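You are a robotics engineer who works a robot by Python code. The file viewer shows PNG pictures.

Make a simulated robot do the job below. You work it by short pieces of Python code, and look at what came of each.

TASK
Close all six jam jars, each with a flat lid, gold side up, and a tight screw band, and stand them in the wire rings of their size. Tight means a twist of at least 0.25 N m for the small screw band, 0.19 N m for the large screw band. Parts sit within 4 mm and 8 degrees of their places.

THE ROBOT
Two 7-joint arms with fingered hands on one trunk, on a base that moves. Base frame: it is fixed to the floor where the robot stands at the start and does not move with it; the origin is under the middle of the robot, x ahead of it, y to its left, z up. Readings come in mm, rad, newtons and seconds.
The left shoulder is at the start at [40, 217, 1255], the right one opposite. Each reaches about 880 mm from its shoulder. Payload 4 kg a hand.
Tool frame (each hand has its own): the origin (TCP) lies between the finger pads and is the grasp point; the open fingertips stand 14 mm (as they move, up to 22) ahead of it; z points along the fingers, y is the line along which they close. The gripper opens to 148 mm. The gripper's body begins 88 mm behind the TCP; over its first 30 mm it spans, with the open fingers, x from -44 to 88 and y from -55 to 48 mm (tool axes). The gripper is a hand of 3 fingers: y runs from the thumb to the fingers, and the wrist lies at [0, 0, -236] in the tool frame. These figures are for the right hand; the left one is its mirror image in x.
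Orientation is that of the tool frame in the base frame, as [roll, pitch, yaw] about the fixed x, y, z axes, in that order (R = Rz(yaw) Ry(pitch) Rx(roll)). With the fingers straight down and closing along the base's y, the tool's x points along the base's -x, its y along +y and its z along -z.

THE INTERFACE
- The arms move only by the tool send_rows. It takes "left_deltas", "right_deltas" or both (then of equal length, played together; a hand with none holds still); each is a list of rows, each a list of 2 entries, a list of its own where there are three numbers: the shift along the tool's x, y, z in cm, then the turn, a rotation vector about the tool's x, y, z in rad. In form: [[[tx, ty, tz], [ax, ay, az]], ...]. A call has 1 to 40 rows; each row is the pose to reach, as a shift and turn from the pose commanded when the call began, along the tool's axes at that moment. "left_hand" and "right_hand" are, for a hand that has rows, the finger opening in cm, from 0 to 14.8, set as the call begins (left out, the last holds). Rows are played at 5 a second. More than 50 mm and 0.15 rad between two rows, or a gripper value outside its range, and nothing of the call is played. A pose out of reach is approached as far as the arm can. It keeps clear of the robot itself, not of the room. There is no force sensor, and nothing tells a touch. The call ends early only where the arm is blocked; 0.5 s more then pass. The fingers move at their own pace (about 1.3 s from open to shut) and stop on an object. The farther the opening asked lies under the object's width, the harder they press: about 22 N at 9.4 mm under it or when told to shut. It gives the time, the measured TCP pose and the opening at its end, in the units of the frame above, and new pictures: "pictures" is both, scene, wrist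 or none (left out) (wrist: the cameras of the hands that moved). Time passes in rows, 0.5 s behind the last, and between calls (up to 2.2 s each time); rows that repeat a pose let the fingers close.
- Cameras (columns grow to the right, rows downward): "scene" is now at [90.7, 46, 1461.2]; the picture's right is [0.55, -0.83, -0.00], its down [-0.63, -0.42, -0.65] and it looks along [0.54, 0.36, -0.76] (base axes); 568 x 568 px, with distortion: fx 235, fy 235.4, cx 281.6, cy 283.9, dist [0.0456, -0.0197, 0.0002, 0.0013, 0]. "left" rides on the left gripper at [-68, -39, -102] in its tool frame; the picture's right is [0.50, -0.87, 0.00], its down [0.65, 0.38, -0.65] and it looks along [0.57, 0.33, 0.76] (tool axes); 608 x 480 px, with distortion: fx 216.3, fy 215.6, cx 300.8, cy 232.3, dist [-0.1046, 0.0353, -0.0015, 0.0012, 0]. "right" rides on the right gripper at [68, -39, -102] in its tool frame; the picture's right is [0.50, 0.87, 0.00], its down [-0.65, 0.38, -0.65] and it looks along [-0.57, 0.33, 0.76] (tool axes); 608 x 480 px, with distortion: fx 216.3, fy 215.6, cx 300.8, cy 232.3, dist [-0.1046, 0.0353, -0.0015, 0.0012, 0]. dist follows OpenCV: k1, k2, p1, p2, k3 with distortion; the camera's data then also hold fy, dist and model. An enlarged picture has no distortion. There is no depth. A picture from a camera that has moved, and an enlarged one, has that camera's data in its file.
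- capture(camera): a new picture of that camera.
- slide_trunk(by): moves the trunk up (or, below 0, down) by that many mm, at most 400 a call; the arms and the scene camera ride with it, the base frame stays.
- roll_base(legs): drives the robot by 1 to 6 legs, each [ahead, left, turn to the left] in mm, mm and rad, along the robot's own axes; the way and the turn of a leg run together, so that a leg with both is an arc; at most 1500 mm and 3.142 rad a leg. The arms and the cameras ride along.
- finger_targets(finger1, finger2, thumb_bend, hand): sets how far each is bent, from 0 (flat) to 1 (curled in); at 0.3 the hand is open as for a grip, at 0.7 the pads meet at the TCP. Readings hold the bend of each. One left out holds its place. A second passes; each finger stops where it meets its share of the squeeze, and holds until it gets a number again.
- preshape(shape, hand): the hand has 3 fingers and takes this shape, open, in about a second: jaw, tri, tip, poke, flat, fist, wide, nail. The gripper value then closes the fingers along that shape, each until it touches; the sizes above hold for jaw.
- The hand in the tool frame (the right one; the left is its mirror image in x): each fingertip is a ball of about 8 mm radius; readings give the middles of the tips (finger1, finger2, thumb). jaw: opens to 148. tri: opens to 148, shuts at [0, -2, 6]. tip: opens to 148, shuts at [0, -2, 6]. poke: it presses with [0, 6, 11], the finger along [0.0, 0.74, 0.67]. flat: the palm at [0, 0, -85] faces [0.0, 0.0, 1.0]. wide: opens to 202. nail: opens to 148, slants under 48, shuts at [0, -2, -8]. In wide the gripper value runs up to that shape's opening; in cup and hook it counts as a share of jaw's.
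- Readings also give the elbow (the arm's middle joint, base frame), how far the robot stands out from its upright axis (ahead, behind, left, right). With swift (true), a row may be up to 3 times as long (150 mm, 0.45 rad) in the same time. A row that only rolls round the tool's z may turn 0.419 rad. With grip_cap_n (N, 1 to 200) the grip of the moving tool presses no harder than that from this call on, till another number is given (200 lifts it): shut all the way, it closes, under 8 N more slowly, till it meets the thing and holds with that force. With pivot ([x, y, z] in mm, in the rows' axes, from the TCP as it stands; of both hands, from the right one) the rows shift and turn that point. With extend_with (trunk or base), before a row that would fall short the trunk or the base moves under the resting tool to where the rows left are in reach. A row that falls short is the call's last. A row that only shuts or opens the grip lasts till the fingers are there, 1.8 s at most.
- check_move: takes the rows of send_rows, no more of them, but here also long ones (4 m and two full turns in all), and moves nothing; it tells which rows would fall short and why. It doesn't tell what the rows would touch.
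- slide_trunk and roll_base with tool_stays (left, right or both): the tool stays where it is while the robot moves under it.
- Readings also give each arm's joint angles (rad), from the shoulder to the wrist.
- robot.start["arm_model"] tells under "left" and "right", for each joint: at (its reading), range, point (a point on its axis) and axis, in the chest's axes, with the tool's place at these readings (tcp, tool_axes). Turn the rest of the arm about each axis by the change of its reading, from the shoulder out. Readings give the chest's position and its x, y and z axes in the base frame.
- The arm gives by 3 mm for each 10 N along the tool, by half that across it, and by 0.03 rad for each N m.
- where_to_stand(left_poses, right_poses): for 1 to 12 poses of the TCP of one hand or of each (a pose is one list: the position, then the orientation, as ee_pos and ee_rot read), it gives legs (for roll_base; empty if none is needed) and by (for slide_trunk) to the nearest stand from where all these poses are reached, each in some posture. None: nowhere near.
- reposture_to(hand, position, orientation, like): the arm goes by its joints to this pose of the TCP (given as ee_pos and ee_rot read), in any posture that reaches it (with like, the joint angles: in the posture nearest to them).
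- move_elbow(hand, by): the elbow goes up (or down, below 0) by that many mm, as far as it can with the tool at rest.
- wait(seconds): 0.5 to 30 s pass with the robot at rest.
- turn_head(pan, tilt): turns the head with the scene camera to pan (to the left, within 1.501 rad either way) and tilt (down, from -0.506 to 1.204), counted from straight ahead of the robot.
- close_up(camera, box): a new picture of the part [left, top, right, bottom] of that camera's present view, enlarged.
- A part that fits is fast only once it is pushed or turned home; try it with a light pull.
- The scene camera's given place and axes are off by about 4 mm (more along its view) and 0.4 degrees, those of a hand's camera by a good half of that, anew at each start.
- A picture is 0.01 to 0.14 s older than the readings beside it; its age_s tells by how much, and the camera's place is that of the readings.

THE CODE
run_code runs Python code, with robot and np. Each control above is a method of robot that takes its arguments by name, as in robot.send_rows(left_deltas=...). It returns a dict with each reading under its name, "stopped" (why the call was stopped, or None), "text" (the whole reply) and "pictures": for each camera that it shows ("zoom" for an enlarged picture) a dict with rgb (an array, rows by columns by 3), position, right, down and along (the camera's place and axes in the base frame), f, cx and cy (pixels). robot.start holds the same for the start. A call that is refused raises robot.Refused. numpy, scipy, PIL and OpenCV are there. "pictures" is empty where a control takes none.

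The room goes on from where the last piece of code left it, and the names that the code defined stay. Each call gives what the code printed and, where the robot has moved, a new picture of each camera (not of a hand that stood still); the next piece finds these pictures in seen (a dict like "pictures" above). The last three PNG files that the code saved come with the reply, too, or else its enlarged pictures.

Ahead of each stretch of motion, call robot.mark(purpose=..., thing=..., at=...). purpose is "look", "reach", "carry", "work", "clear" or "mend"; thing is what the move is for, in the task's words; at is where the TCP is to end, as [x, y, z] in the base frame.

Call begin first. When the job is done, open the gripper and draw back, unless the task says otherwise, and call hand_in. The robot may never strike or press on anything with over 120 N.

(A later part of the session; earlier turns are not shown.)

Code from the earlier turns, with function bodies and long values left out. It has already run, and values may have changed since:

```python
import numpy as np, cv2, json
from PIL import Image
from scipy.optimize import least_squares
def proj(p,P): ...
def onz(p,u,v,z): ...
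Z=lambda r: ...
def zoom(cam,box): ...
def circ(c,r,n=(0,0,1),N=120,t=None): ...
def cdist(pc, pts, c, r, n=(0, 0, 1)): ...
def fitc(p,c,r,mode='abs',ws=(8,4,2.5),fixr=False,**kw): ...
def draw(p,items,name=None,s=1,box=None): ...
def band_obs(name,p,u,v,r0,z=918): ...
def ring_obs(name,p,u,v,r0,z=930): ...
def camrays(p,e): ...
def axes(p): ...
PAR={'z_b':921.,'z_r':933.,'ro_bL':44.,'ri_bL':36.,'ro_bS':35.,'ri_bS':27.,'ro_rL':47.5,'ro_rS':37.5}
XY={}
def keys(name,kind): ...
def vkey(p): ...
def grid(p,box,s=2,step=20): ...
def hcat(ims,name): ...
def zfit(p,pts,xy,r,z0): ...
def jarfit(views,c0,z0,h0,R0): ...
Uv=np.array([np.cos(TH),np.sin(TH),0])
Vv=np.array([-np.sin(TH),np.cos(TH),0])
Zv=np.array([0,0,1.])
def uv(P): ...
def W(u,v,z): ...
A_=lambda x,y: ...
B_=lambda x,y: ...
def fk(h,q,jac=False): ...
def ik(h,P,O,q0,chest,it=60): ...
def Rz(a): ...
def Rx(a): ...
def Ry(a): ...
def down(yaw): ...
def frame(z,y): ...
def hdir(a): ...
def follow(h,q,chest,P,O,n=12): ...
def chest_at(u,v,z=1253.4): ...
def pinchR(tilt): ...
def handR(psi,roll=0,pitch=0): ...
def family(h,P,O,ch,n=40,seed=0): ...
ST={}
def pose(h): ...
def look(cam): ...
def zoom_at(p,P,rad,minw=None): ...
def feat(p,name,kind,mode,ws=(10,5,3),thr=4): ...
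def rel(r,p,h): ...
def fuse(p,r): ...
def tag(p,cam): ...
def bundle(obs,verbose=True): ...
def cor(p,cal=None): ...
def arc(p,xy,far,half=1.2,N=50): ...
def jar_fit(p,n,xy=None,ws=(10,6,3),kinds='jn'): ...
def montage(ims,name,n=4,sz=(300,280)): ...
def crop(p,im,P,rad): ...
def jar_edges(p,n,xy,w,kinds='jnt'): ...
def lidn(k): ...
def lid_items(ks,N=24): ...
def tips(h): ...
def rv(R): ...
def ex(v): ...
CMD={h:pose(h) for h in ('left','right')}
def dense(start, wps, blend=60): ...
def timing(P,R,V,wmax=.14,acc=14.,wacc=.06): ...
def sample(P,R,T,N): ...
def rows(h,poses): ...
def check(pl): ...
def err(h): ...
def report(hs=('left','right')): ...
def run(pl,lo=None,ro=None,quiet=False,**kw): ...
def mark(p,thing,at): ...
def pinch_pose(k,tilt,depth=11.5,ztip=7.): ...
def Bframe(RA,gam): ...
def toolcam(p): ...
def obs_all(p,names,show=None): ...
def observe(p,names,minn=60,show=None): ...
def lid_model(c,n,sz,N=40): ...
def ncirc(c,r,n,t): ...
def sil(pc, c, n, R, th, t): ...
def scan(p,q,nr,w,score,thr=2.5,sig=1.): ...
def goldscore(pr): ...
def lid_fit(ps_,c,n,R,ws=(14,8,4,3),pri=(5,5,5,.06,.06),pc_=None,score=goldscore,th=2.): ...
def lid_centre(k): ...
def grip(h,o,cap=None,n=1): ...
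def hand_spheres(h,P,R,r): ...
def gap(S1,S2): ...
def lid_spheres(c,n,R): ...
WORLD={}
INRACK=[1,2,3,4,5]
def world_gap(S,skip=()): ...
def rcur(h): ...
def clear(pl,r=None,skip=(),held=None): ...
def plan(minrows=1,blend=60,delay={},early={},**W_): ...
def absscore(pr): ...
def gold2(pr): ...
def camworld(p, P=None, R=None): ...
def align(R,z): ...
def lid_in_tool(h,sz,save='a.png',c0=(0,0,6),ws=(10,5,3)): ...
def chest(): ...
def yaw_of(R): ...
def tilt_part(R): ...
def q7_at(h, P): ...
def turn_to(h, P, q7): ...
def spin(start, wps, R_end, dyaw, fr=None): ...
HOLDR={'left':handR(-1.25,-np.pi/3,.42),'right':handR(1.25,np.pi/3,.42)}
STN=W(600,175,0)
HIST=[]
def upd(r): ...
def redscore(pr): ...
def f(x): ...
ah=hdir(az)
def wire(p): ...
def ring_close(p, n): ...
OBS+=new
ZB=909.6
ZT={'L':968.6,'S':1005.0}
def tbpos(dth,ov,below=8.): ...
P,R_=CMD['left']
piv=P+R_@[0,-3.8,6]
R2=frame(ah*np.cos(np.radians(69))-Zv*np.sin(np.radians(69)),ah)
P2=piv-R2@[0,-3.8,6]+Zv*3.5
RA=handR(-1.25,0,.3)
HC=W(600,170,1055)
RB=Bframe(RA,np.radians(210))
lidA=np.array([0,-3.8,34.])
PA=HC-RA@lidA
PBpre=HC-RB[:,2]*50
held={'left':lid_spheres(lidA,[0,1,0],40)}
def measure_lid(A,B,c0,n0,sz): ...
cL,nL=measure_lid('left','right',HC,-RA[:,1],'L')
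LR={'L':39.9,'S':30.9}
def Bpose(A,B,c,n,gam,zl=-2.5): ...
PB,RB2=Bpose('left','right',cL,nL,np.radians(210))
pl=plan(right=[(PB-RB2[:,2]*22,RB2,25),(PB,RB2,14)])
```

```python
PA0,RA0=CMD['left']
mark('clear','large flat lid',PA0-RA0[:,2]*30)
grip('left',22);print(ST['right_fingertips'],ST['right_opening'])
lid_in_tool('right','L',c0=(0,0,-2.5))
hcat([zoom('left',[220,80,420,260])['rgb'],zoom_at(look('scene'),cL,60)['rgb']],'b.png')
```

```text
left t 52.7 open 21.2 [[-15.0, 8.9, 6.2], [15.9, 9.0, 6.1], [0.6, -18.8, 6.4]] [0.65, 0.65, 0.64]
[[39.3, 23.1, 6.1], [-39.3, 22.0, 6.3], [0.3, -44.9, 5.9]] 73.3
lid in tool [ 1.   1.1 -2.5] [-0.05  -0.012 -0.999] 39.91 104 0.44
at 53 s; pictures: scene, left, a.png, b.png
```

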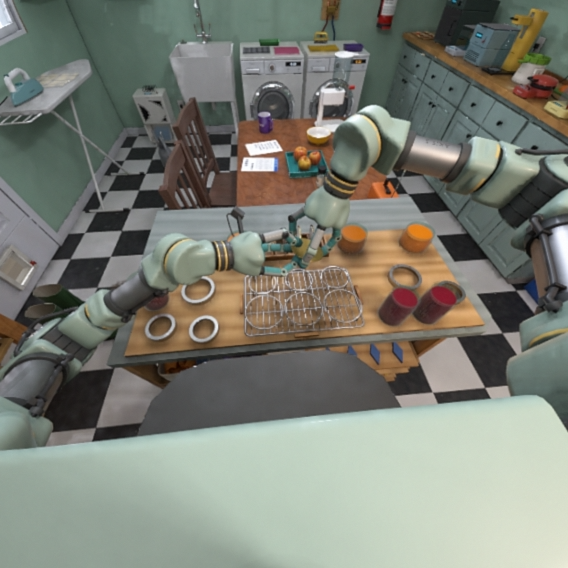

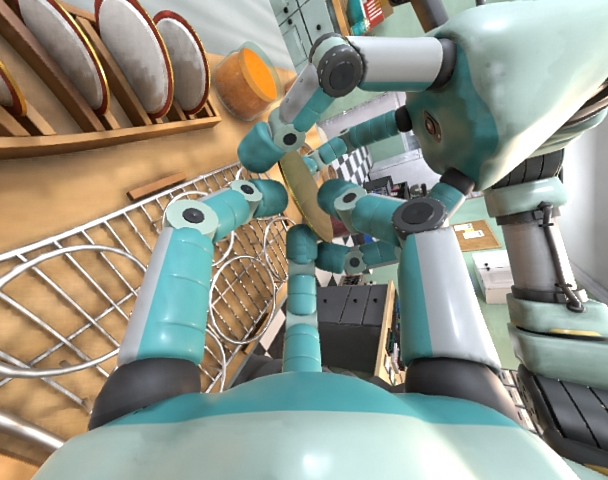

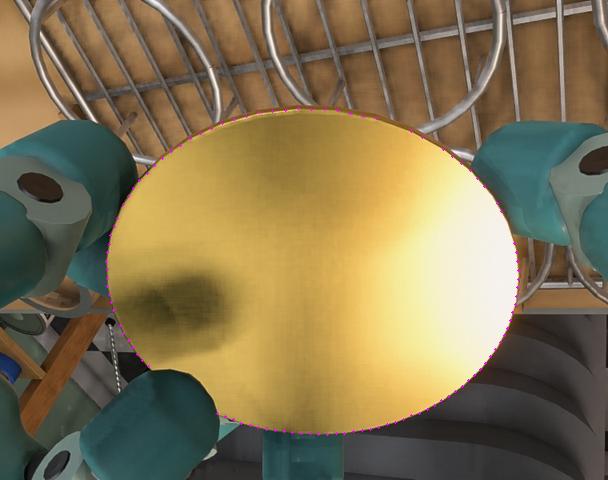

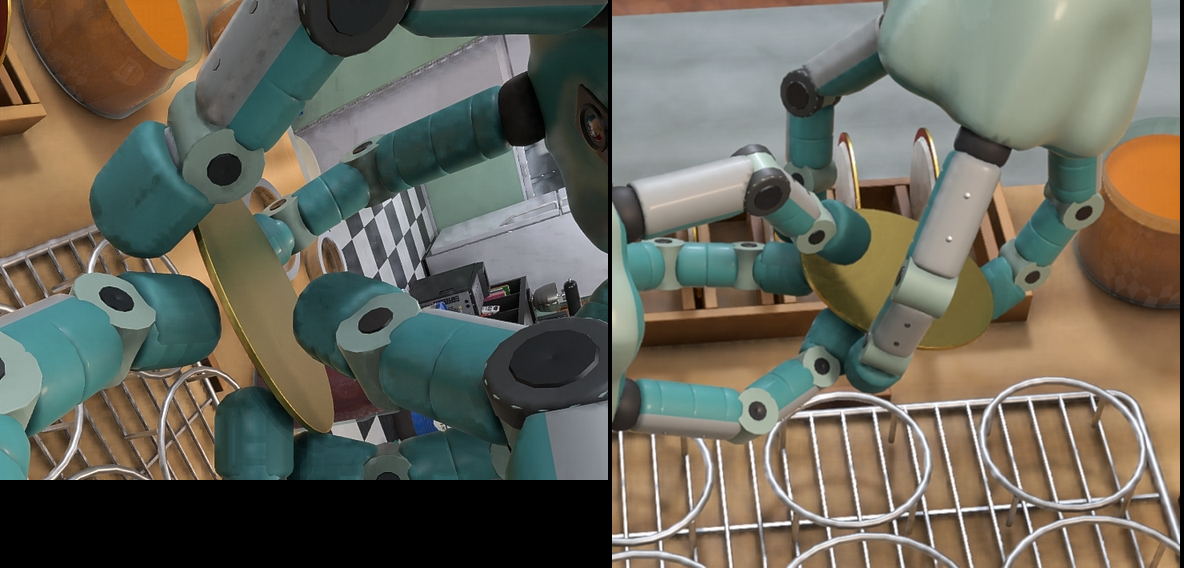

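```python
run(plan(left=[(PA0+RA0@[0,3.5,-3],RA0,3)]));print(ST['right_fingertips'],ST['right_opening'])
c,n=lid_in_tool('right','L',c0=(0,0,-2.5))
hcat([zoom('left',[220,80,420,260])['rgb'],zoom_at(look('scene'),cL,60)['rgb']],'b.png')
```

```text
left t 53.5 uvz [ 587.4  203.3 1060.5] err [-0.8 -2.3  1.5] [ 0.003  0.001 -0.003] open 21.7 q [ 0.77  0.55 -0.95  2.12 -2.3   0.84 -0.26] elb [ 399.  656. 1034.]
[[39.3, 23.1, 6.1], [-39.3, 22.0, 6.3], [0.3, -44.9, 5.9]] 73.3
lid in tool [ 1.1  1.1 -2.6] [-0.05  -0.01  -0.999] 39.91 101 0.38
at 53 s; pictures: scene, a.png, b.png
```

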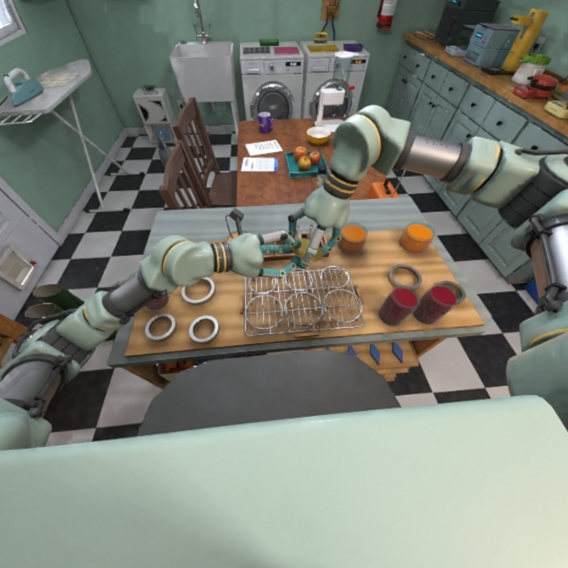

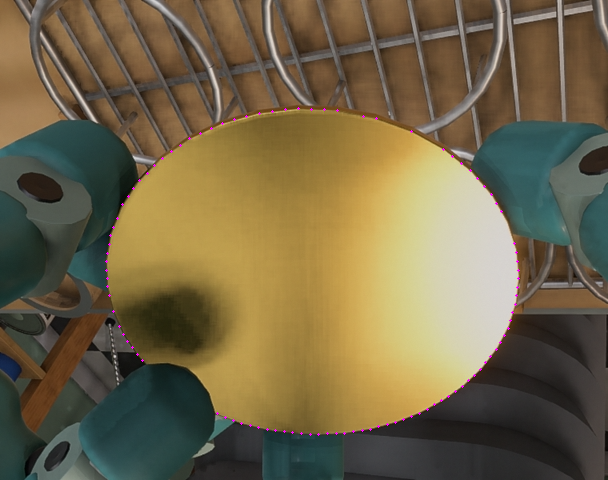

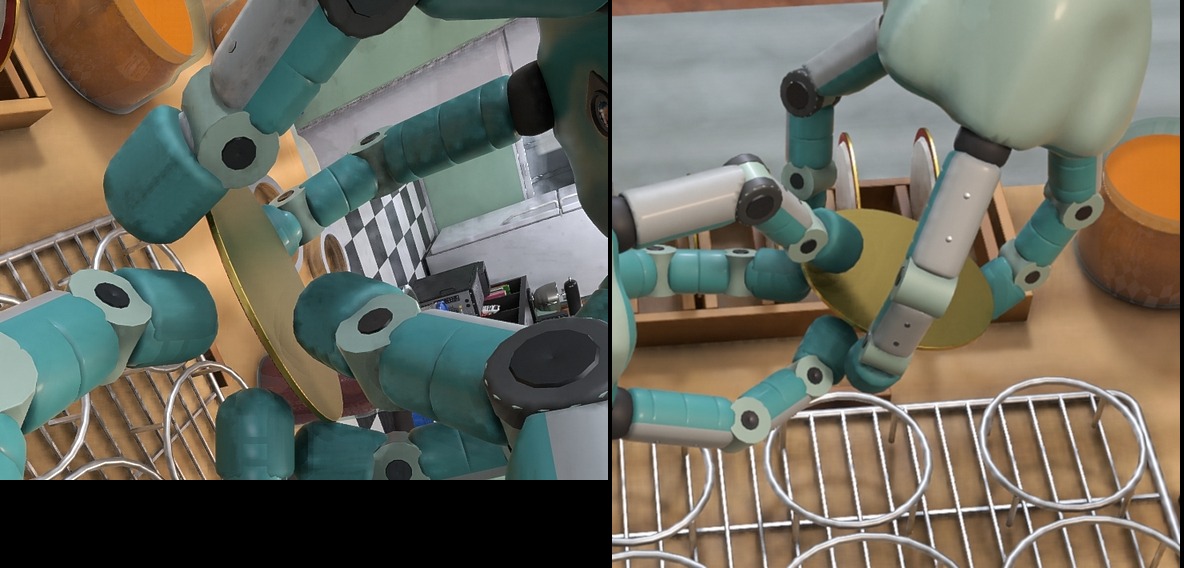

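```python
for n in XY:
    if n[0]=='j':WORLD[n]=(XY[n],42 if n[1]=='L' else 32,ZB,ZT[n[1]])
    if n[0]=='b':WORLD[n]=(XY[n],43.3 if n[1]=='L' else 34.3,ZB,924.9)
PA1,RA1=CMD['left']
above=np.r_[XY['jL2'],ZT['L']+39]
Re,dy=turn_to('right',above,-1.5);print(dy)
prehold=STN+Zv*1075-HOLDR['left'][:,2]*120
pl=plan(right=spin(CMD['right'],[(above+Zv*55+Vv*30-Uv*20,30),(above,20)],Re,dy,fr=[.9,1]),left=[(PA1-RA1[:,2]*35,RA1,16),(prehold,HOLDR['left'])],delay={'right':4},blend=25)
clear(pl,held={'right':lid_spheres([0,0,-2.5],[0,0,1],40)});r=check(pl)
if 'every row' in r['text']:
    mark('carry','large flat lid',above);run(pl);print(ST['right_fingertips'])
    c,n=lid_in_tool('right','L',c0=(0,0,-2.5))
    pr=look('right');z=zoom('right',[200,60,400,220])
    Image.fromarray(draw(z,[circ(np.r_[XY['jL2'],PAR['zn_jL']],PAR['rn_jL'],N=60),circ(np.r_[XY['jL2'],PAR['zn_jL']],39.9,N=30),circ(np.r_[XY['jL2'],PAR['zj_jL']],PAR['rj_jL'],N=30)],s=2)).save('b.png')
```

```text
0.7725902976677669
hands gap (0.9, 0) world {'right': (24.6, 'jL2', 15), 'left': (95.3, 'rack', 0)}
rows 16 every row is in reach
left fingertips at the last pose, as now bent (base frame): [[451.0, 442.0, 1105.0], [444.0, 423.0, 1130.0], [470.0, 442.0, 1130.0]]
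right fingertips at the last pose, as now bent (base frame): [[745.0, 209.0, 1002.0], [669.0, 190.0, 1002.0], [690.0, 265.0, 1002.0]]
right t 57.2 uvz [ 734.5   -6.5 1009.1] err [-1.9  0.3  1.5] [ 0.002 -0.001 -0.004] open 73.3 q [ 1.68  0.61 -1.83  1.19 -1.94  1.71 -1.47] elb [ 480. -130. 1282.]
left t 57.2 uvz [ 565.5  278.3 1124.6] err [ 0.  -0.7  0.7] [ 0.001 -0.001 -0.002] open 21.7 q [ 0.78  0.62 -0.62  2.29 -2.23  1.3   0.68] elb [ 399.  684. 1055.]
[[39.3, 23.1, 6.1], [-39.3, 22.0, 6.3], [0.3, -44.9, 5.9]]
lid in tool [ 1.2  1.3 -2.7] [-0.046 -0.004 -0.999] 39.9 113 0.34
at 57 s; pictures: scene, right, left, a.png, b.png
```

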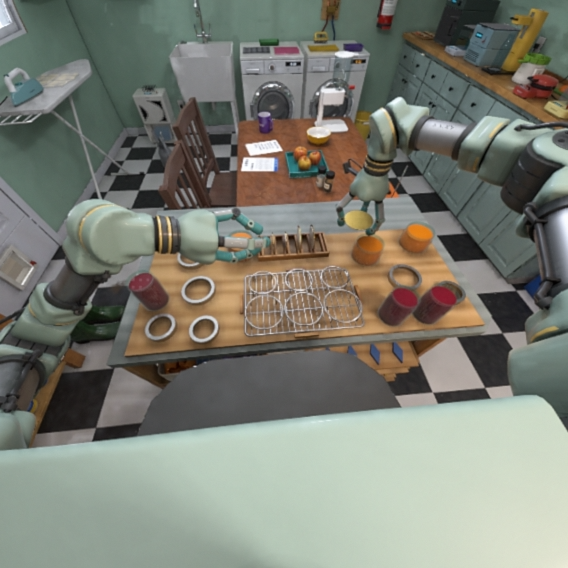

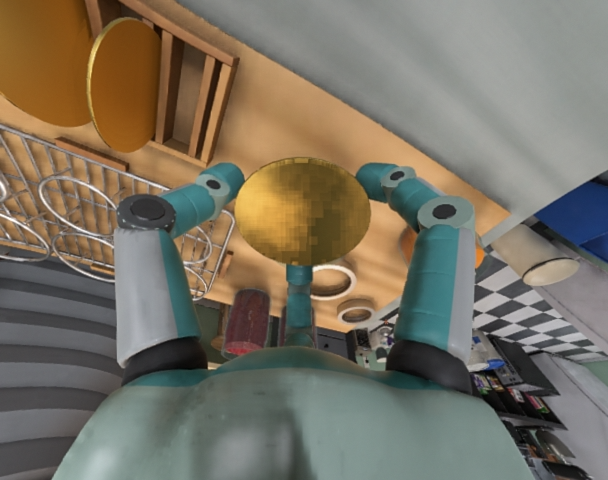

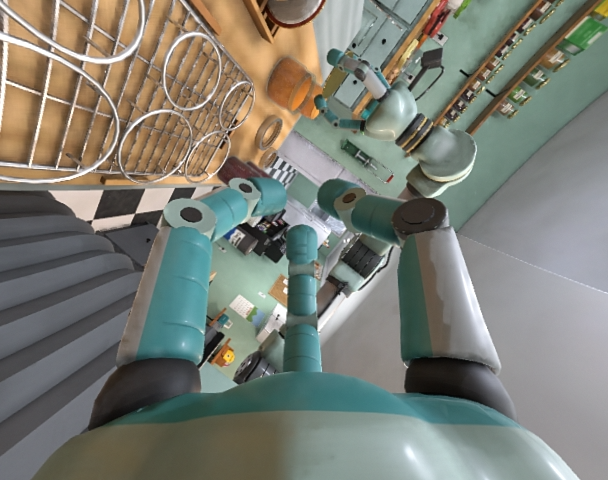

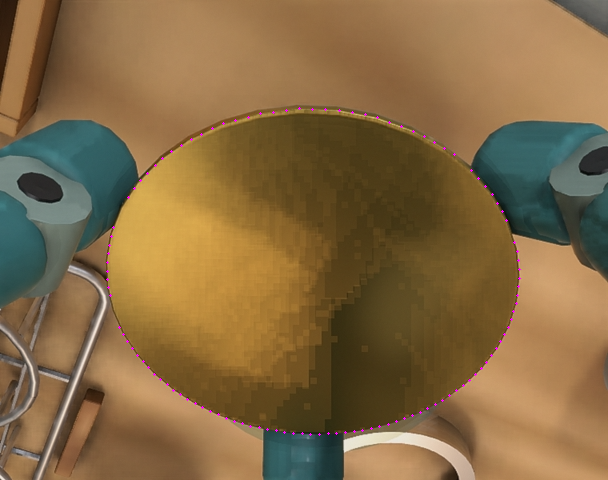

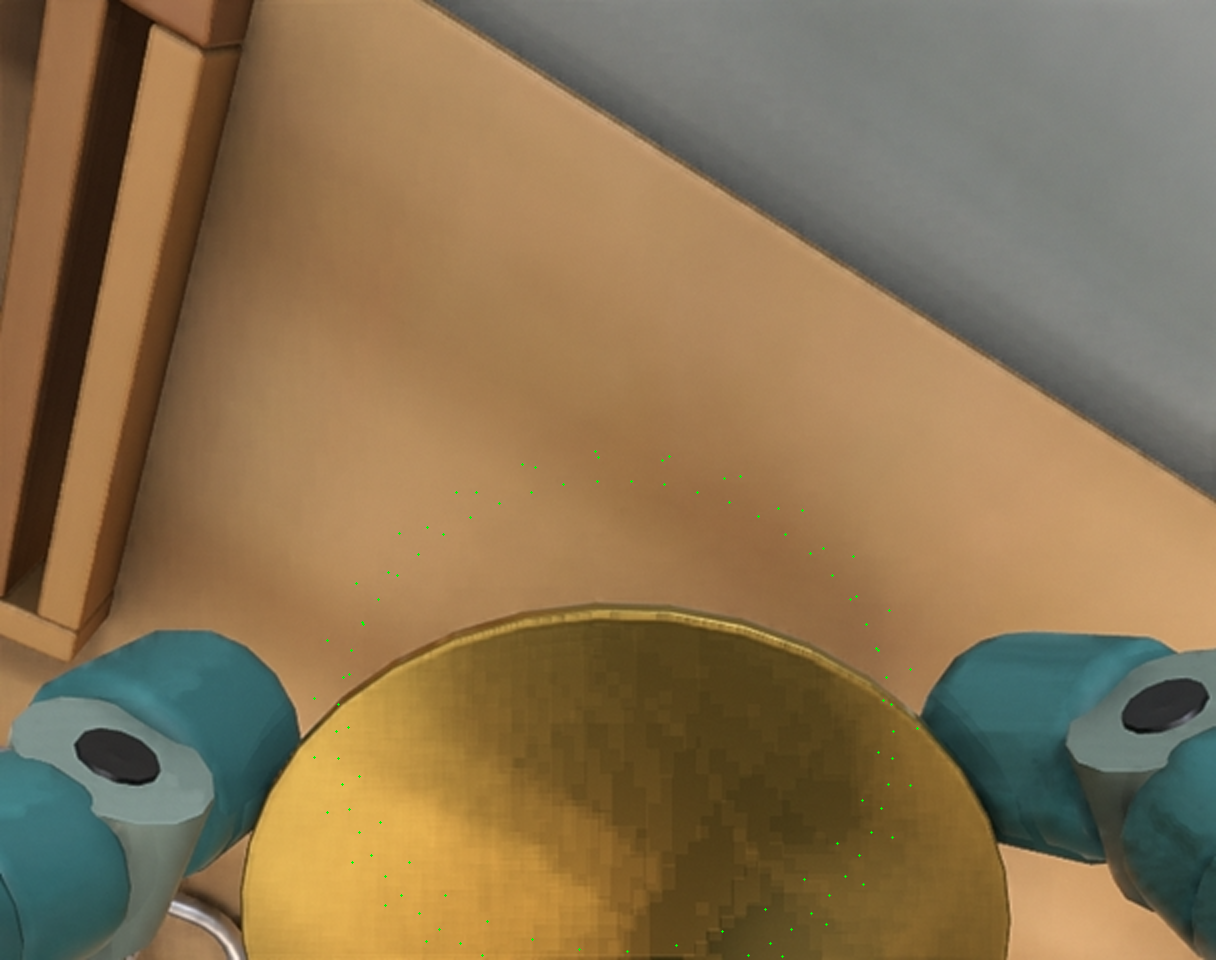

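```python
ps,pl_=look('scene'),look('left')
g=onz(cor(ps),369,244,PAR['zj_jL']+4)[:2];print(uv(g))
z=zoom_at(ps,np.r_[g,950],62);xy,E=jar_fit(z,'jL2',g,ws=(24,14,8,4,3));print('scene',uv(xy).round(1),{k:len(e) for k,e in E.items()})
z2=zoom_at(pl_,np.r_[xy,950],70);xy2,E2=jar_fit(z2,'jL2',xy,ws=(14,8,4,3));print('left',uv(xy2).round(1),{k:len(e) for k,e in E2.items()})
hcat([draw(z,list(E.values())+[circ(np.r_[xy,ZB],41.5,N=30)]),draw(z2,list(E2.values())+[circ(np.r_[xy,ZB],41.5,N=30)])],'a.png')
_=obs_all(ps,['jL3','jS2','jS3','jS1','bL3','bL2','bS1','bS2','rL1','rL3'])
print(ST['trunk travel left (down, up)'],ST['robot x, y, heading'],[ (h['time'],h['chest position']) for h in HIST[-3:]])
Image.fromarray(zoom('scene',[230,170,490,340])['rgb']).save('b.png')
```

```text
[685.05484455 -37.07751927]
scene [686.2 -39.7] {'j': 50, 'n': 50}
left [685.3 -40.5] {'j': 50, 'n': 50}
scene bL3 o 120 0.14 duv [ 0.2 -0. ] dr -0.09 
scene bL3 i 120 0.2 duv [ 0.2 -0.1] dr -0.02 
scene bL2 o 120 0.1 duv [ 0.3 -0. ] dr 0.02 
scene bL2 i 120 0.1 duv [ 0.2 -0. ] dr -0.05 
scene bS1 o 120 0.12 duv [0.2 0. ] dr 0.01 
scene bS1 i 120 0.11 duv [0.2 0. ] dr -0.0 
scene bS2 o 120 0.11 duv [ 0.2 -0.1] dr 0.02 
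scene bS2 i 120 0.09 duv [ 0.2 -0.1] dr 0.02 
scene rL1 o 115 0.41 duv [1.3 0.5] dr -0.03 
scene rL3 o 118 0.33 duv [1.3 0.5] dr -0.04 
scene jL3 [-0.1  0.1] {'j': 50, 'n': 50}
scene jS2 [-0. -0.] {'j': 50, 'n': 50}
scene jS3 [-0.  0.] {'j': 50, 'n': 50}
scene jS1 [0.2 0.1] {'j': 49, 'n': 46}
[-425.0, 81.0] [35.1, 290.9, 0.316] [(52.7, [40.5, 295.8, 1253.6]), (53.5, [40.4, 295.9, 1253.6]), (57.2, [40.6, 295.9, 1253.6])]
at 57 s; pictures: a.png, b.png
```

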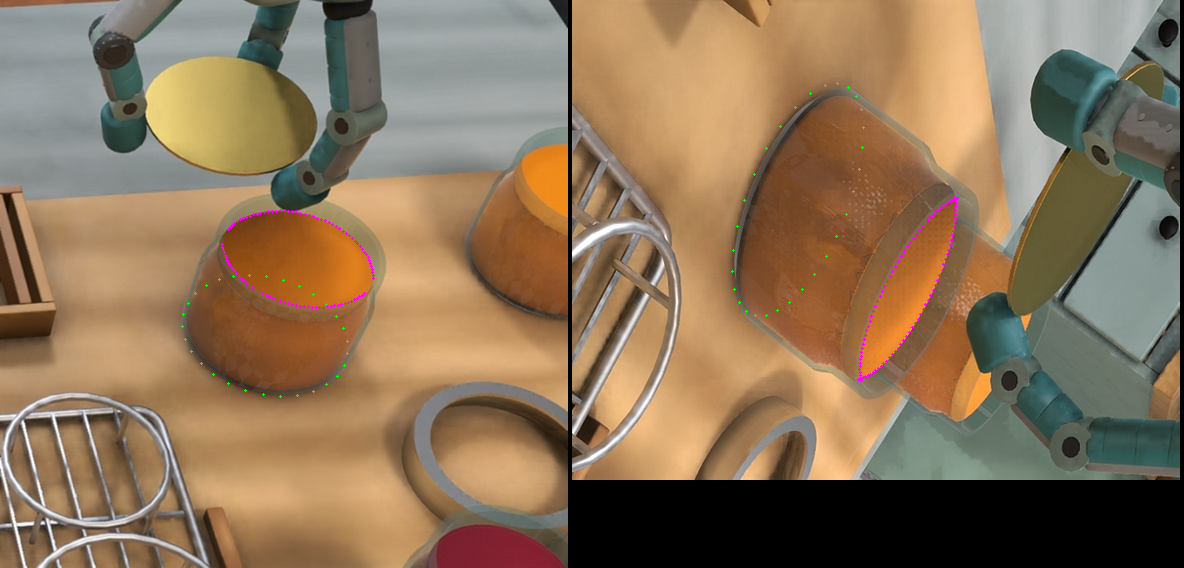

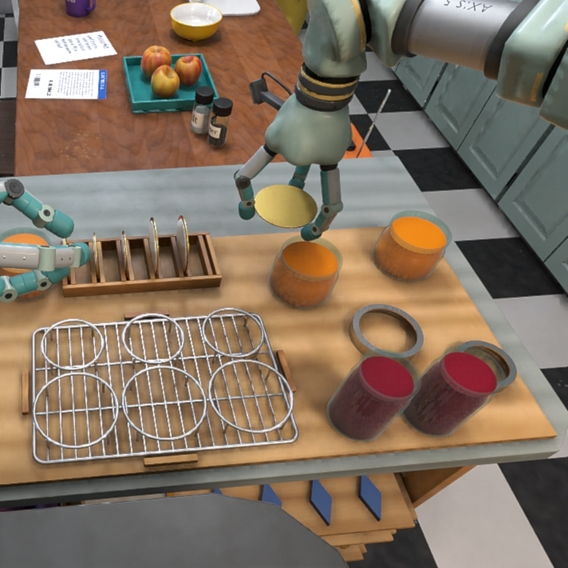

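```python
def retire(n):
    global OBS
    k=n+'_%d'%len(OBS);XY[k]=XY[n].copy();OBS=[((k,)+o[1:] if o[0]==n else o) for o in OBS]
for n in ('jL2','rL1','rL2','rL3','rS1','rS2','rS3'):retire(n)
for n in ('rL1','rL2','rL3','rS1','rS2','rS3'):XY[n]=XY[n]+W(1,.4,0)[:2]
XY['jL2']=(2*xy+xy2)/3;WORLD['jL2']=(XY['jL2'],42,ZB,ZT['L'])
above=np.r_[XY['jL2'],ZT['L']+34]
pl=plan(right=[(above,CMD['right'][1],20)]);mark('carry','large flat lid',above);run(pl)
def sight_jar(h,n,kinds='jn',save='b.png',ws=(10,6,3)):
    z=zoom(h,[200,60,400,220]);pc=camworld(z);xy=XY[n].copy();zz=dict(z);
    for w in ws:
        E={}
        for k in kinds:
            zk,rk=keys(n,k);c=np.r_[xy,PAR[zk]];t=arc(pc,xy,False,1.25,60);P=circ(c,PAR[rk],t=t);q=proj(pc,P)
            tg=proj(pc,circ(c,PAR[rk],t=t+.01))-q;tg/=np.linalg.norm(tg,axis=1)[:,None];nr=np.stack([tg[:,1],-tg[:,0]],1);nr*=np.sign((nr*(q-proj(pc,c))).sum(1))[:,None]
            E[k]=scan(z,q,nr,w if k=='n' else min(w,3),absscore,thr=1.2)[1]
        use=E if w<=3 else {'n':E['n']}
        f=lambda x:np.concatenate([cdist(pc,e,[x[0],x[1],PAR[keys(n,k)[0]]],PAR[keys(n,k)[1]]) for k,e in use.items() if len(e)])
        s=least_squares(f,xy,loss='cauchy',f_scale=w/4);xy=s.x
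    P,R=CMD[h];print('jar',uv(xy).round(1),'shift',uv(xy-XY[n]).round(1),'from hand',uv(xy-P[:2]).round(1),(abs(s.fun)<1).sum(),'of',len(s.fun))
    if save:
        im=draw(z,list(E.values())+[proj(pc,circ(np.r_[xy,ZT[n[1]]],LR[n[1]],N=40))],s=2);Image.fromarray(im).save(save)
    return xy
xyB=sight_jar('right','jL2');c,n=lid_in_tool('right','L',c0=(0,0,-2.5),save=None)
ps=look('scene');z=zoom_at(ps,np.r_[XY['jL2'],975],62);xy,E=jar_fit(z,'jL2');print('scene',uv(xy).round(1))
P,R=CMD['right'];cs,ns,_,e,sd=lid_fit([z],P+R@c,R@n,39.9,ws=(8,4,3),score=gold2,pri=(3,3,.5,.01,.01));print('lid by scene',uv(cs).round(1),cs[2].round(1),'by hand',uv(P+R@c).round(1),len(e))
```

```text
right t 58.7 uvz [ 685.2  -40.5 1002.8] err [-0.7 -0.5  0.2] [ 0.001 -0.003 -0.004] open 73.3 q [ 1.7   0.78 -1.84  1.46 -1.98  1.68 -1.36] elb [ 444. -184. 1286.]
jar [687.1 -41. ] shift [ 1.2 -1. ] from hand [ 1.2 -1. ] 108 of 120
lid in tool [ 1.1  1.4 -2.4] [-0.043 -0.007 -0.999] 39.91 103 0.4
scene [686.4 -39.7]
lid by scene [686.9 -40.5] 1004.9 by hand [686.9 -41.5] 100
at 59 s; pictures: scene, right, b.png
```

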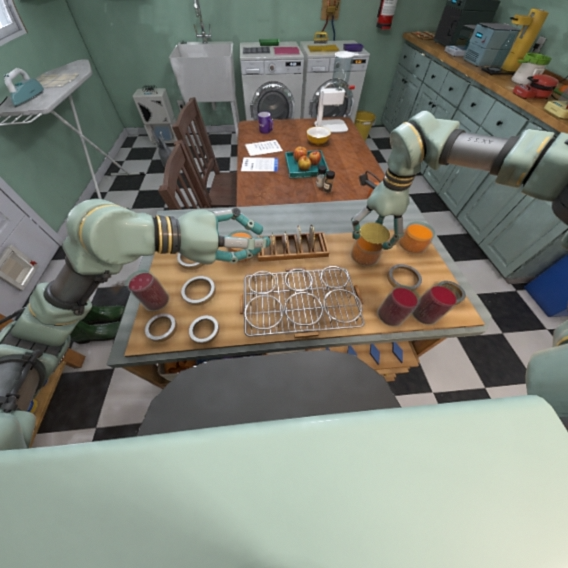

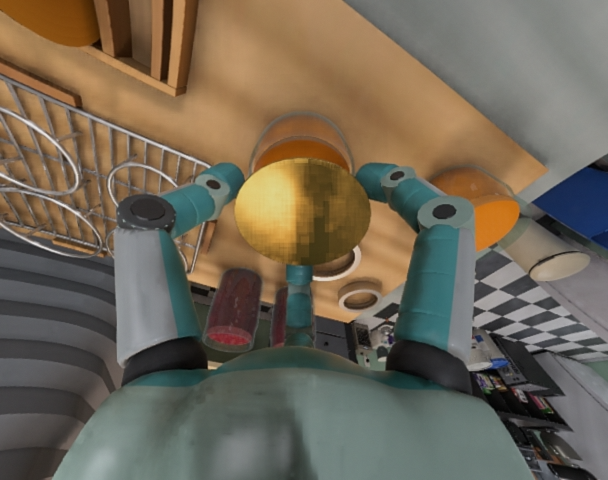

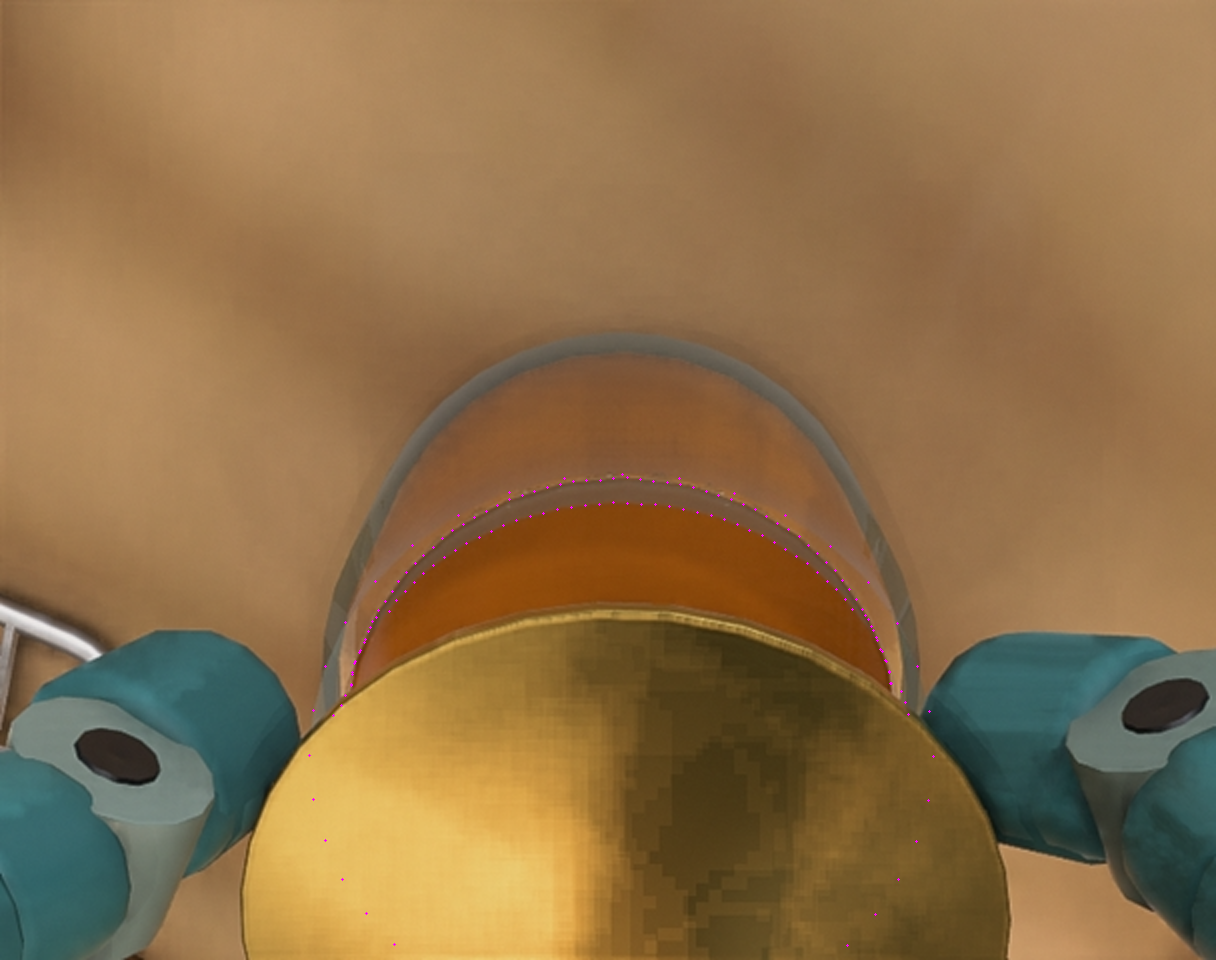

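```python
P,R=CMD['right'];xyT=P[:2]+W(0,.6,0)[:2];zt=ZT['L']
mark('carry','large flat lid',np.r_[xyT,zt+8])
run(plan(right=[(np.r_[xyT,zt+13],R,9)]))
run(plan(right=[(np.r_[xyT,zt+8.5],R,3)]),ro=77.5);print(ST['right_fingertips'])
c,n=lid_in_tool('right','L',c0=(0,0,1),ws=(16,8,4,3))
ps=look('scene');Image.fromarray(zoom_at(ps,np.r_[XY['jL2'],965],55)['rgb']).save('b.png')
```

```text
right t 59.6 uvz [685.3 -39.  982.8] err [-0.5  0.3  1.2] [ 0.002 -0.001 -0.004] open 73.3 q [ 1.66  0.78 -1.83  1.45 -1.98  1.65 -1.35] elb [ 447. -181. 1272.]
right t 60.4 uvz [684.9 -38.3 976.4] err [-1.   1.1 -0.7] [ 0.001 -0.003 -0.004] open 77.5 q [ 1.65  0.78 -1.83  1.45 -1.98  1.64 -1.34] elb [ 450. -185. 1270.]
[[41.4, 24.2, 5.4], [-39.9, 22.8, 4.7], [-0.2, -47.0, 5.7]]
lid in tool [0.8 0.7 3.4] [-0.025 -0.114 -0.993] 39.9 104 0.42
at 60 s; pictures: scene, right, a.png, b.png
```

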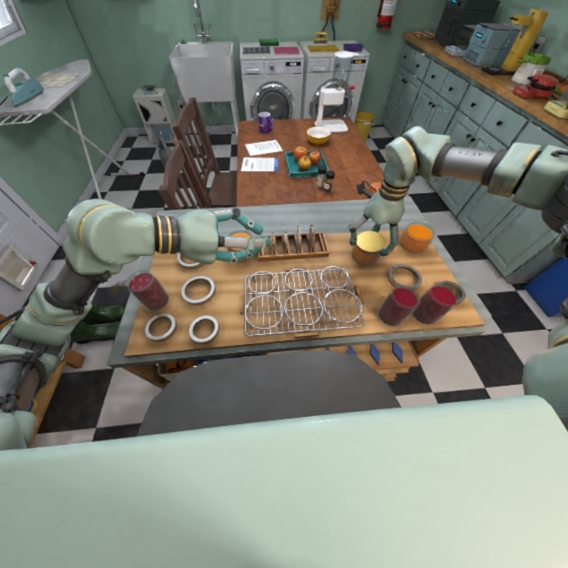

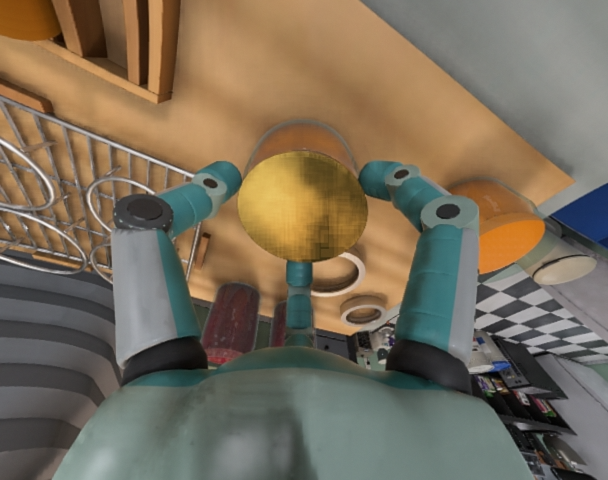

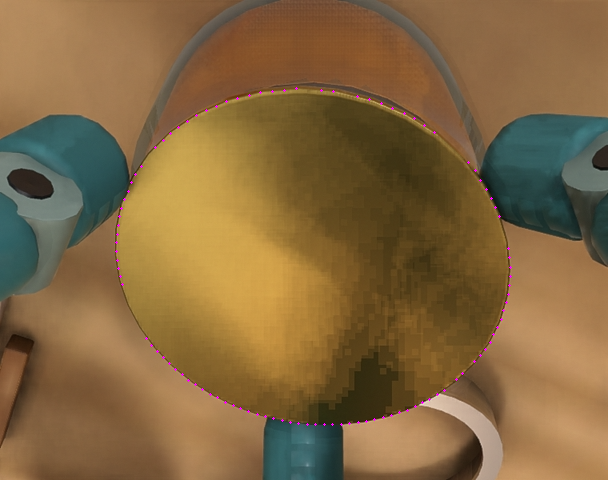

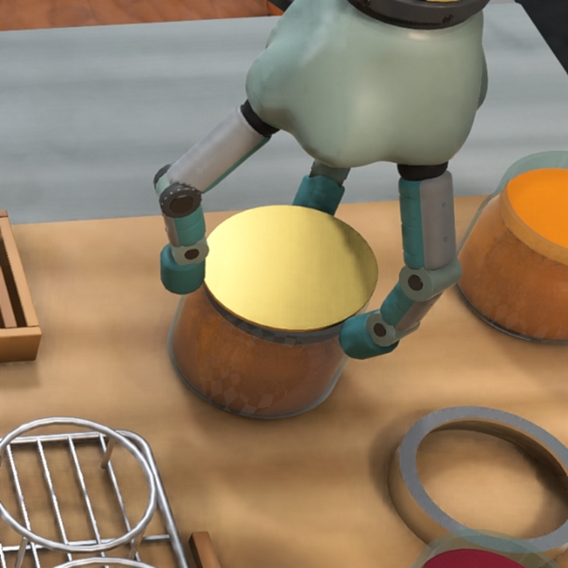

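```python
mark('clear','large flat lid',CMD['right'][0])
grip('right',88)
def check_lid(h,n,save='a.png'):
    sz=n[1];c0=np.r_[XY[n],ZT[sz]+1];p=look(h);z=zoom_at(p,c0,LR[sz]+12);ps=look('scene');zs=zoom_at(ps,c0,LR[sz]+12)
    c,nn,r,e,sd=lid_fit([z],c0,Zv,LR[sz],ws=(12,6,4,3),score=gold2,pri=(3,3,3,.05,.05),pc_=[camworld(z)])
    cs,ns,r,es,sd=lid_fit([zs],c0,Zv,LR[sz],ws=(8,4,3),score=gold2,pri=(3,3,1,.05,.05))
    print('hand',uv(c).round(1),(c[2]-ZT[sz]).round(1),nn.round(3),len(e),'| scene',uv(cs).round(1),(cs[2]-ZT[sz]).round(1),ns.round(3),len(es),'| jar',uv(XY[n]).round(1))
    hcat([draw(z,[e]),cv2.resize(zs['rgb'][140:430,140:430],(580,580),interpolation=cv2.INTER_CUBIC)],save);return c,nn
c,n=check_lid('right','jL2')
pl_=look('left');z=zoom_at(pl_,np.r_[XY['jL2'],960],45);Image.fromarray(z['rgb']).resize((1216,960),Image.LANCZOS).save('b.png')
```

```text
right t 61.0 open 87.7 [[45.0, 26.1, 5.7], [-45.1, 26.2, 5.9], [-0.3, -52.3, 6.1]] [0.46, 0.46, 0.46]
hand [686.1 -40. ] 0.8 [-0.004 -0.013  1.   ] 100 | scene [685.6 -38.6] 1.1 [ 0.004 -0.004  1.   ] 101 | jar [685.9 -40. ]
at 61 s; pictures: scene, right, a.png, b.png
```

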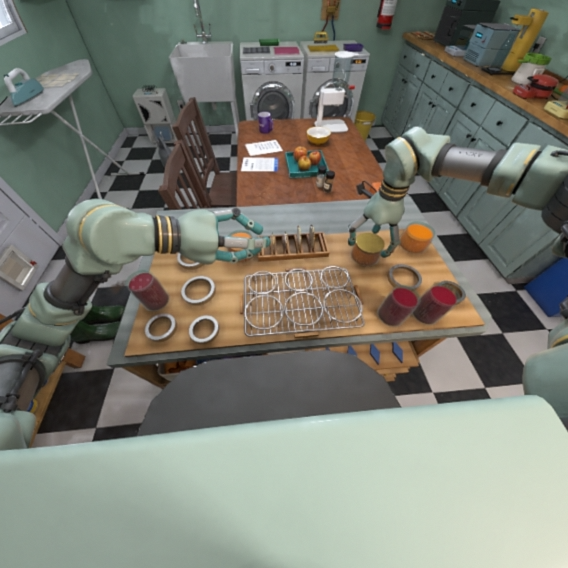

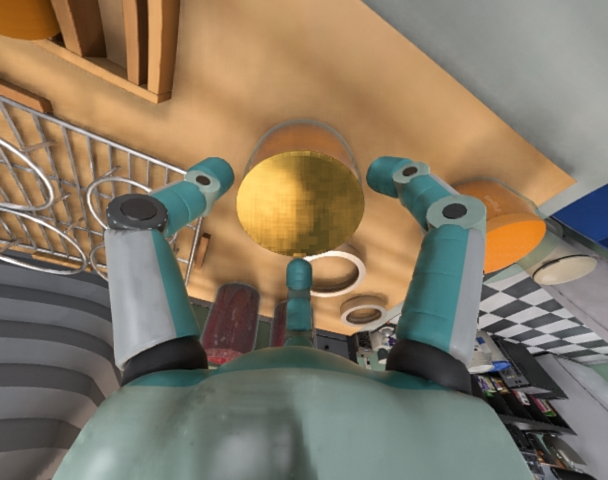

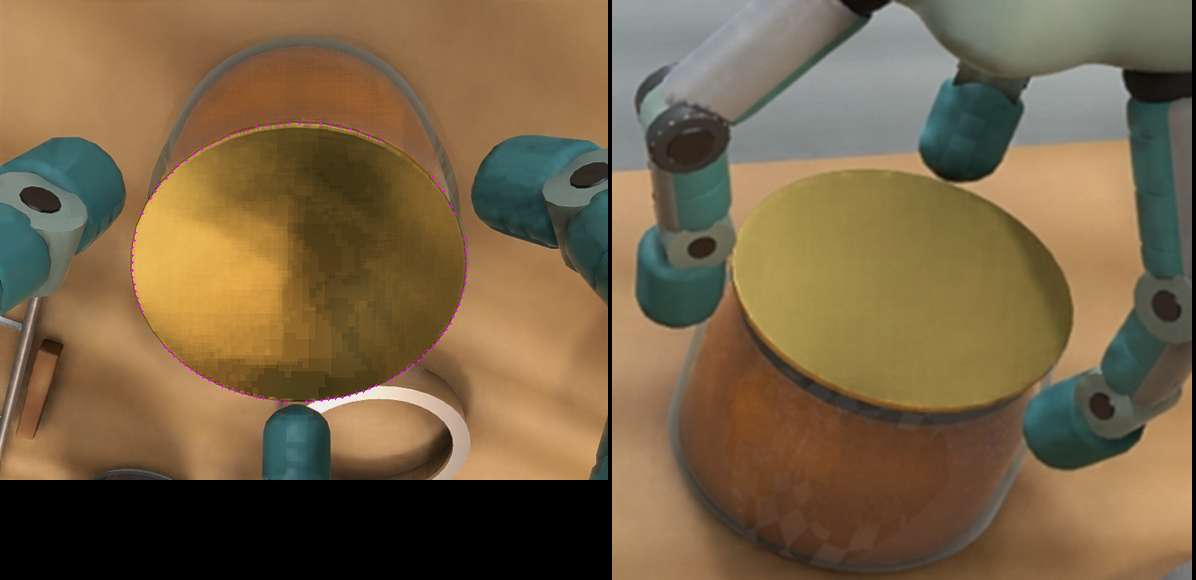

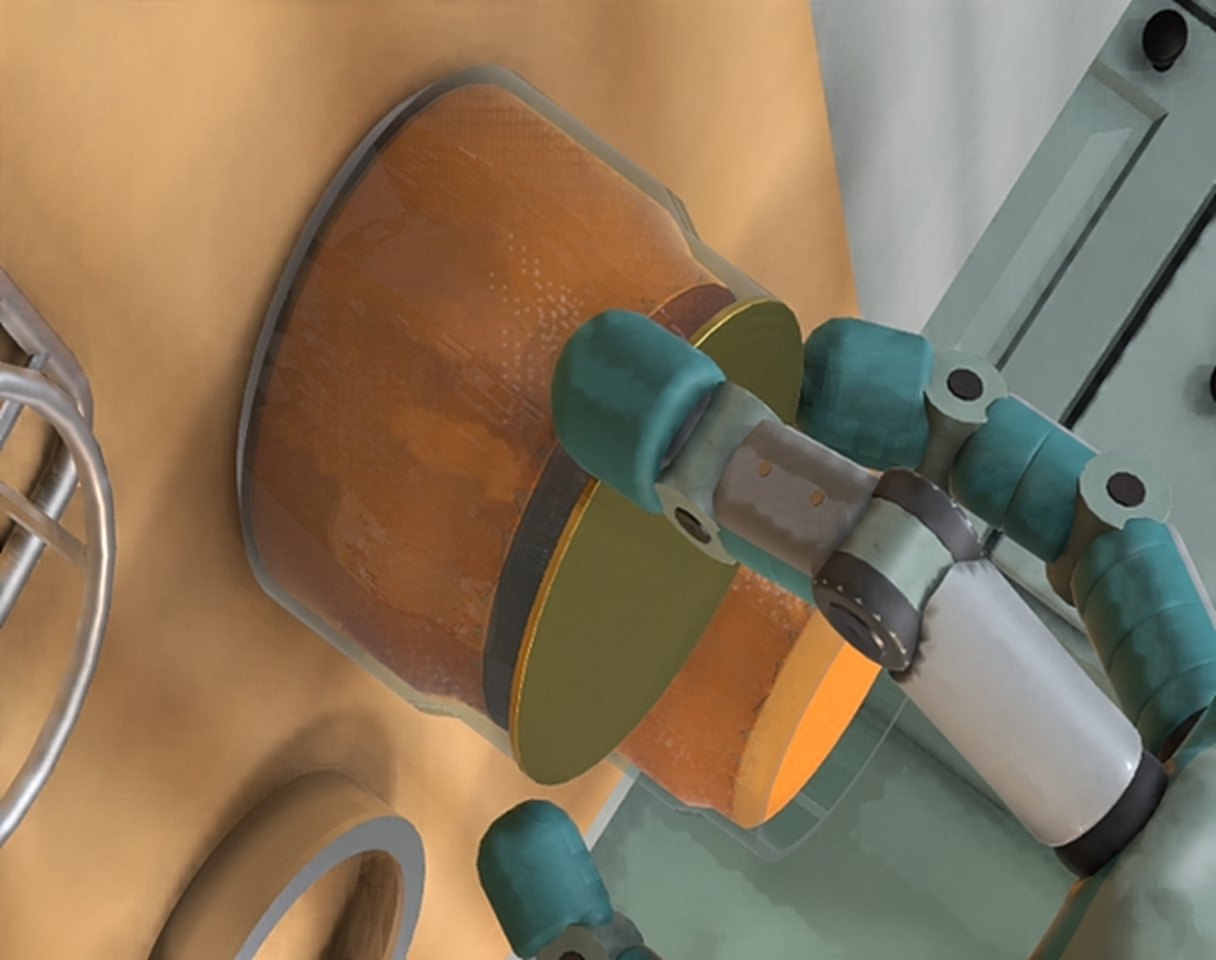

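```python
XY['jL2']=c[:2].copy();WORLD['jL2']=(XY['jL2'],42,ZB,ZT['L']+2)
P,R=CMD['right'];b=np.r_[XY['bL3'],ZB+15.5];pre=b+Zv*32
Re,dy=turn_to('right',pre,-2.75);print(dy)
pl=plan(right=spin(CMD['right'],[(P+Zv*50,25),((P+pre)/2*[1,1,0]+Zv*1040,),(pre+Zv*55,),(pre,25)],Re,dy,fr=[.12,.55,1,1]),blend=30)
clear(pl,r={'right':58});clear({'right':[(b,pl['right'][-1][1])]},r={'right':58},skip=('bL3',));r=check(pl)
```

```text
1.4115742482248357
hands gap (252.5, 7) world {'right': (8.7, 'jL2', 0)}
hands gap (286.4, 0) world {'right': (1.0, 'board', 0)}
rows 15 every row is in reach
right fingertips at the last pose, as now bent (base frame): [[619.0, 113.0, 951.0], [628.0, 23.0, 951.0], [546.0, 60.0, 951.0]]
at 61 s; pictures: scene
```

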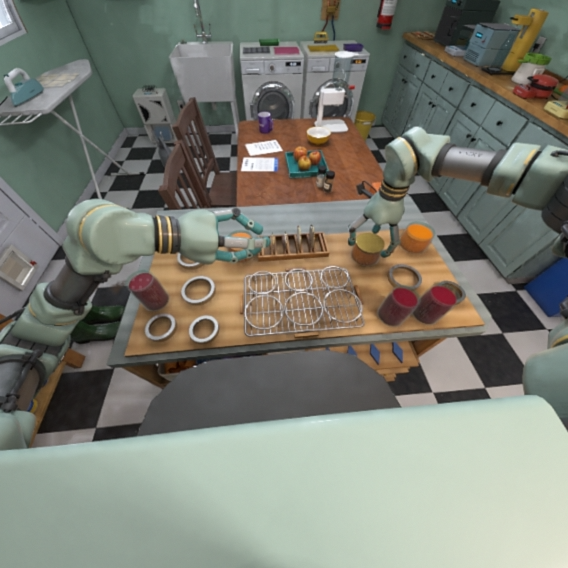

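```python
def world_gaps(S,skip=()):
    out={'board':(S[:,2]-S[:,3]).min()-ZB}
    for n,(xy,r,z0,z1) in WORLD.items():
        dr=np.linalg.norm(S[:,:2]-xy,axis=1)-r;dz=S[:,2]-z1
        out[n]=(np.where((dr>0)&(dz>0),np.hypot(dr,dz),np.maximum(dr,dz))-S[:,3]).min()
    for k in INRACK:out['lid%d'%k]=gap(S,lid_spheres(lid_centre(k),Vv,LR['L' if k>3 else 'S']))
    u=S[:,:3]@Uv;v=S[:,:3]@Vv
    for nm,(u0,u1,v0,v1,z1) in dict(rack=(455,640,22,334,940),lidrack=(693,785,68,288,930)).items():
        out[nm]=(np.linalg.norm(np.stack([np.maximum(0,np.maximum(u0-u,u-u1)),np.maximum(0,np.maximum(v0-v,v-v1)),np.maximum(0,S[:,2]-z1)],1),axis=1)-S[:,3]).min()
    return {k:v for k,v in out.items() if k not in skip}
def clear(pl,r=None,skip=(),held=None,lim=22):
    r=r or {};N=len(next(iter(pl.values())));hh=[];ww={}
    for i in range(N):
        S={}
        for h in ('left','right'):
            P,R=pl[h][i] if h in pl else CMD[h];S[h]=hand_spheres(h,P,R,r.get(h,rcur(h)))
            if held and h in held:S[h]=np.vstack([S[h],np.c_[P+held[h][:,:3]@R.T,held[h][:,3]]])
            if h in pl:
                for k,g in world_gaps(S[h],skip).items():
                    if g<lim and g<ww.get(h[0]+':'+k,(99,))[0]:ww[h[0]+':'+k]=(round(float(g),1),i)
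        hh.append((round(float(gap(S['left'],S['right'])),1),i))
    print('N',N,'hands',min(hh),'near',ww);return min(hh)[0],ww
def check(pl):
    r=robot.check_move(**{h+'_deltas':rows(h,p[::int(np.ceil(len(p)/39))]+[p[-1]] if len(p)>40 else p) for h,p in pl.items()})
    ok='every row' in r['text']
    if not ok:print(r['text'])
    return ok
clear(pl,r={'right':58});_,ww=clear({'right':[(b,pl['right'][-1][1])]},r={'right':58},skip=('bL3','board'))
def band_fit(z,pc,sz,c0,n0=Zv,ws=(12,6,3),pri=(4,4,3,.03,.03),inner=True):
    # top face of a band: outer and inner edge
    ro,ri=PAR['ro_b'+sz],PAR['ri_b'+sz];t=np.arange(120)*2*np.pi/120;c0=np.array(c0,float);n0=np.array(n0,float)
    a=np.cross(Uv,n0);a/=np.linalg.norm(a);b=np.cross(n0,a);M=lambda x:(c0+x[:3],n0+a*x[3]+b*x[4]);x=np.zeros(5)
    def chroma(s):return lambda pr:s*np.gradient((pr[:,0]-pr[:,2])/(pr[:,0]+25)*200,.25)
    F=[(ro,chroma(1))]+([(ri,chroma(-1))] if inner else [])
    for w in ws:
        E=[scan(z,*sil(pc,*M(x),r,0,t),w,sc,thr=3) for r,sc in F]
        def f(x):
            out=[]
            for (r,_),(i,e) in zip(F,E):
                if len(i):q,nr=sil(pc,*M(x),r,0,t[i]);out.append(((e-q)*nr).sum(1))
            return np.r_[np.concatenate(out),x/np.array(pri)*.7]
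        s=least_squares(f,x,loss='cauchy',f_scale=max(w/5,.6),x_scale=[1,1,1,.02,.02]);x=s.x
    res=s.fun[:-5];c,n=M(x);ee=np.vstack([e for i,e in E]);return c,n/np.linalg.norm(n),ee[abs(res)<1.2]
def sight_band(h,n,save='a.png'):
    z=zoom(h,[200,70,400,230]);c,nn,e=band_fit(z,camworld(z),n[1],np.r_[XY[n],PAR['z_b']],pri=(4,4,2,.01,.01))
    print('band',uv(c).round(1),c[2].round(1),'shift',uv(c[:2]-XY[n]).round(1),len(e))
    if save:draw(z,[e],save)
    return c,len(e)
if min([g for g,i in ww.values()]+[99])>5:
    mark('reach','large screw band',pre);run(pl,ro=100);print(ST['right_fingertips']);cb,_=sight_band('right','bL3')
```

```text
N 15 hands (252.5, 7) near {'r:jL2': (8.7, 0), 'r:jS3': (10.8, 14), 'r:bL3': (21.5, 14)}
N 1 hands (286.4, 0) near {'r:jL2': (10.0, 0), 'r:jS3': (10.7, 0)}
right t 64.5 uvz [ 588.  -122.6  956.1] err [-2.  1. -1.] [ 0.008  0.002 -0.   ] open 99.5 q [ 1.75  1.1  -2.02  1.77 -1.98  1.51 -2.72] elb [ 354. -259. 1276.]
[[49.7, 29.9, 5.7], [-50.0, 28.7, 6.0], [-0.1, -58.3, 5.9]]
band [ 591.1 -125.8] 925.4 shift [ 1.2 -2.2] 185
at 64 s; pictures: scene, right, a.png
```

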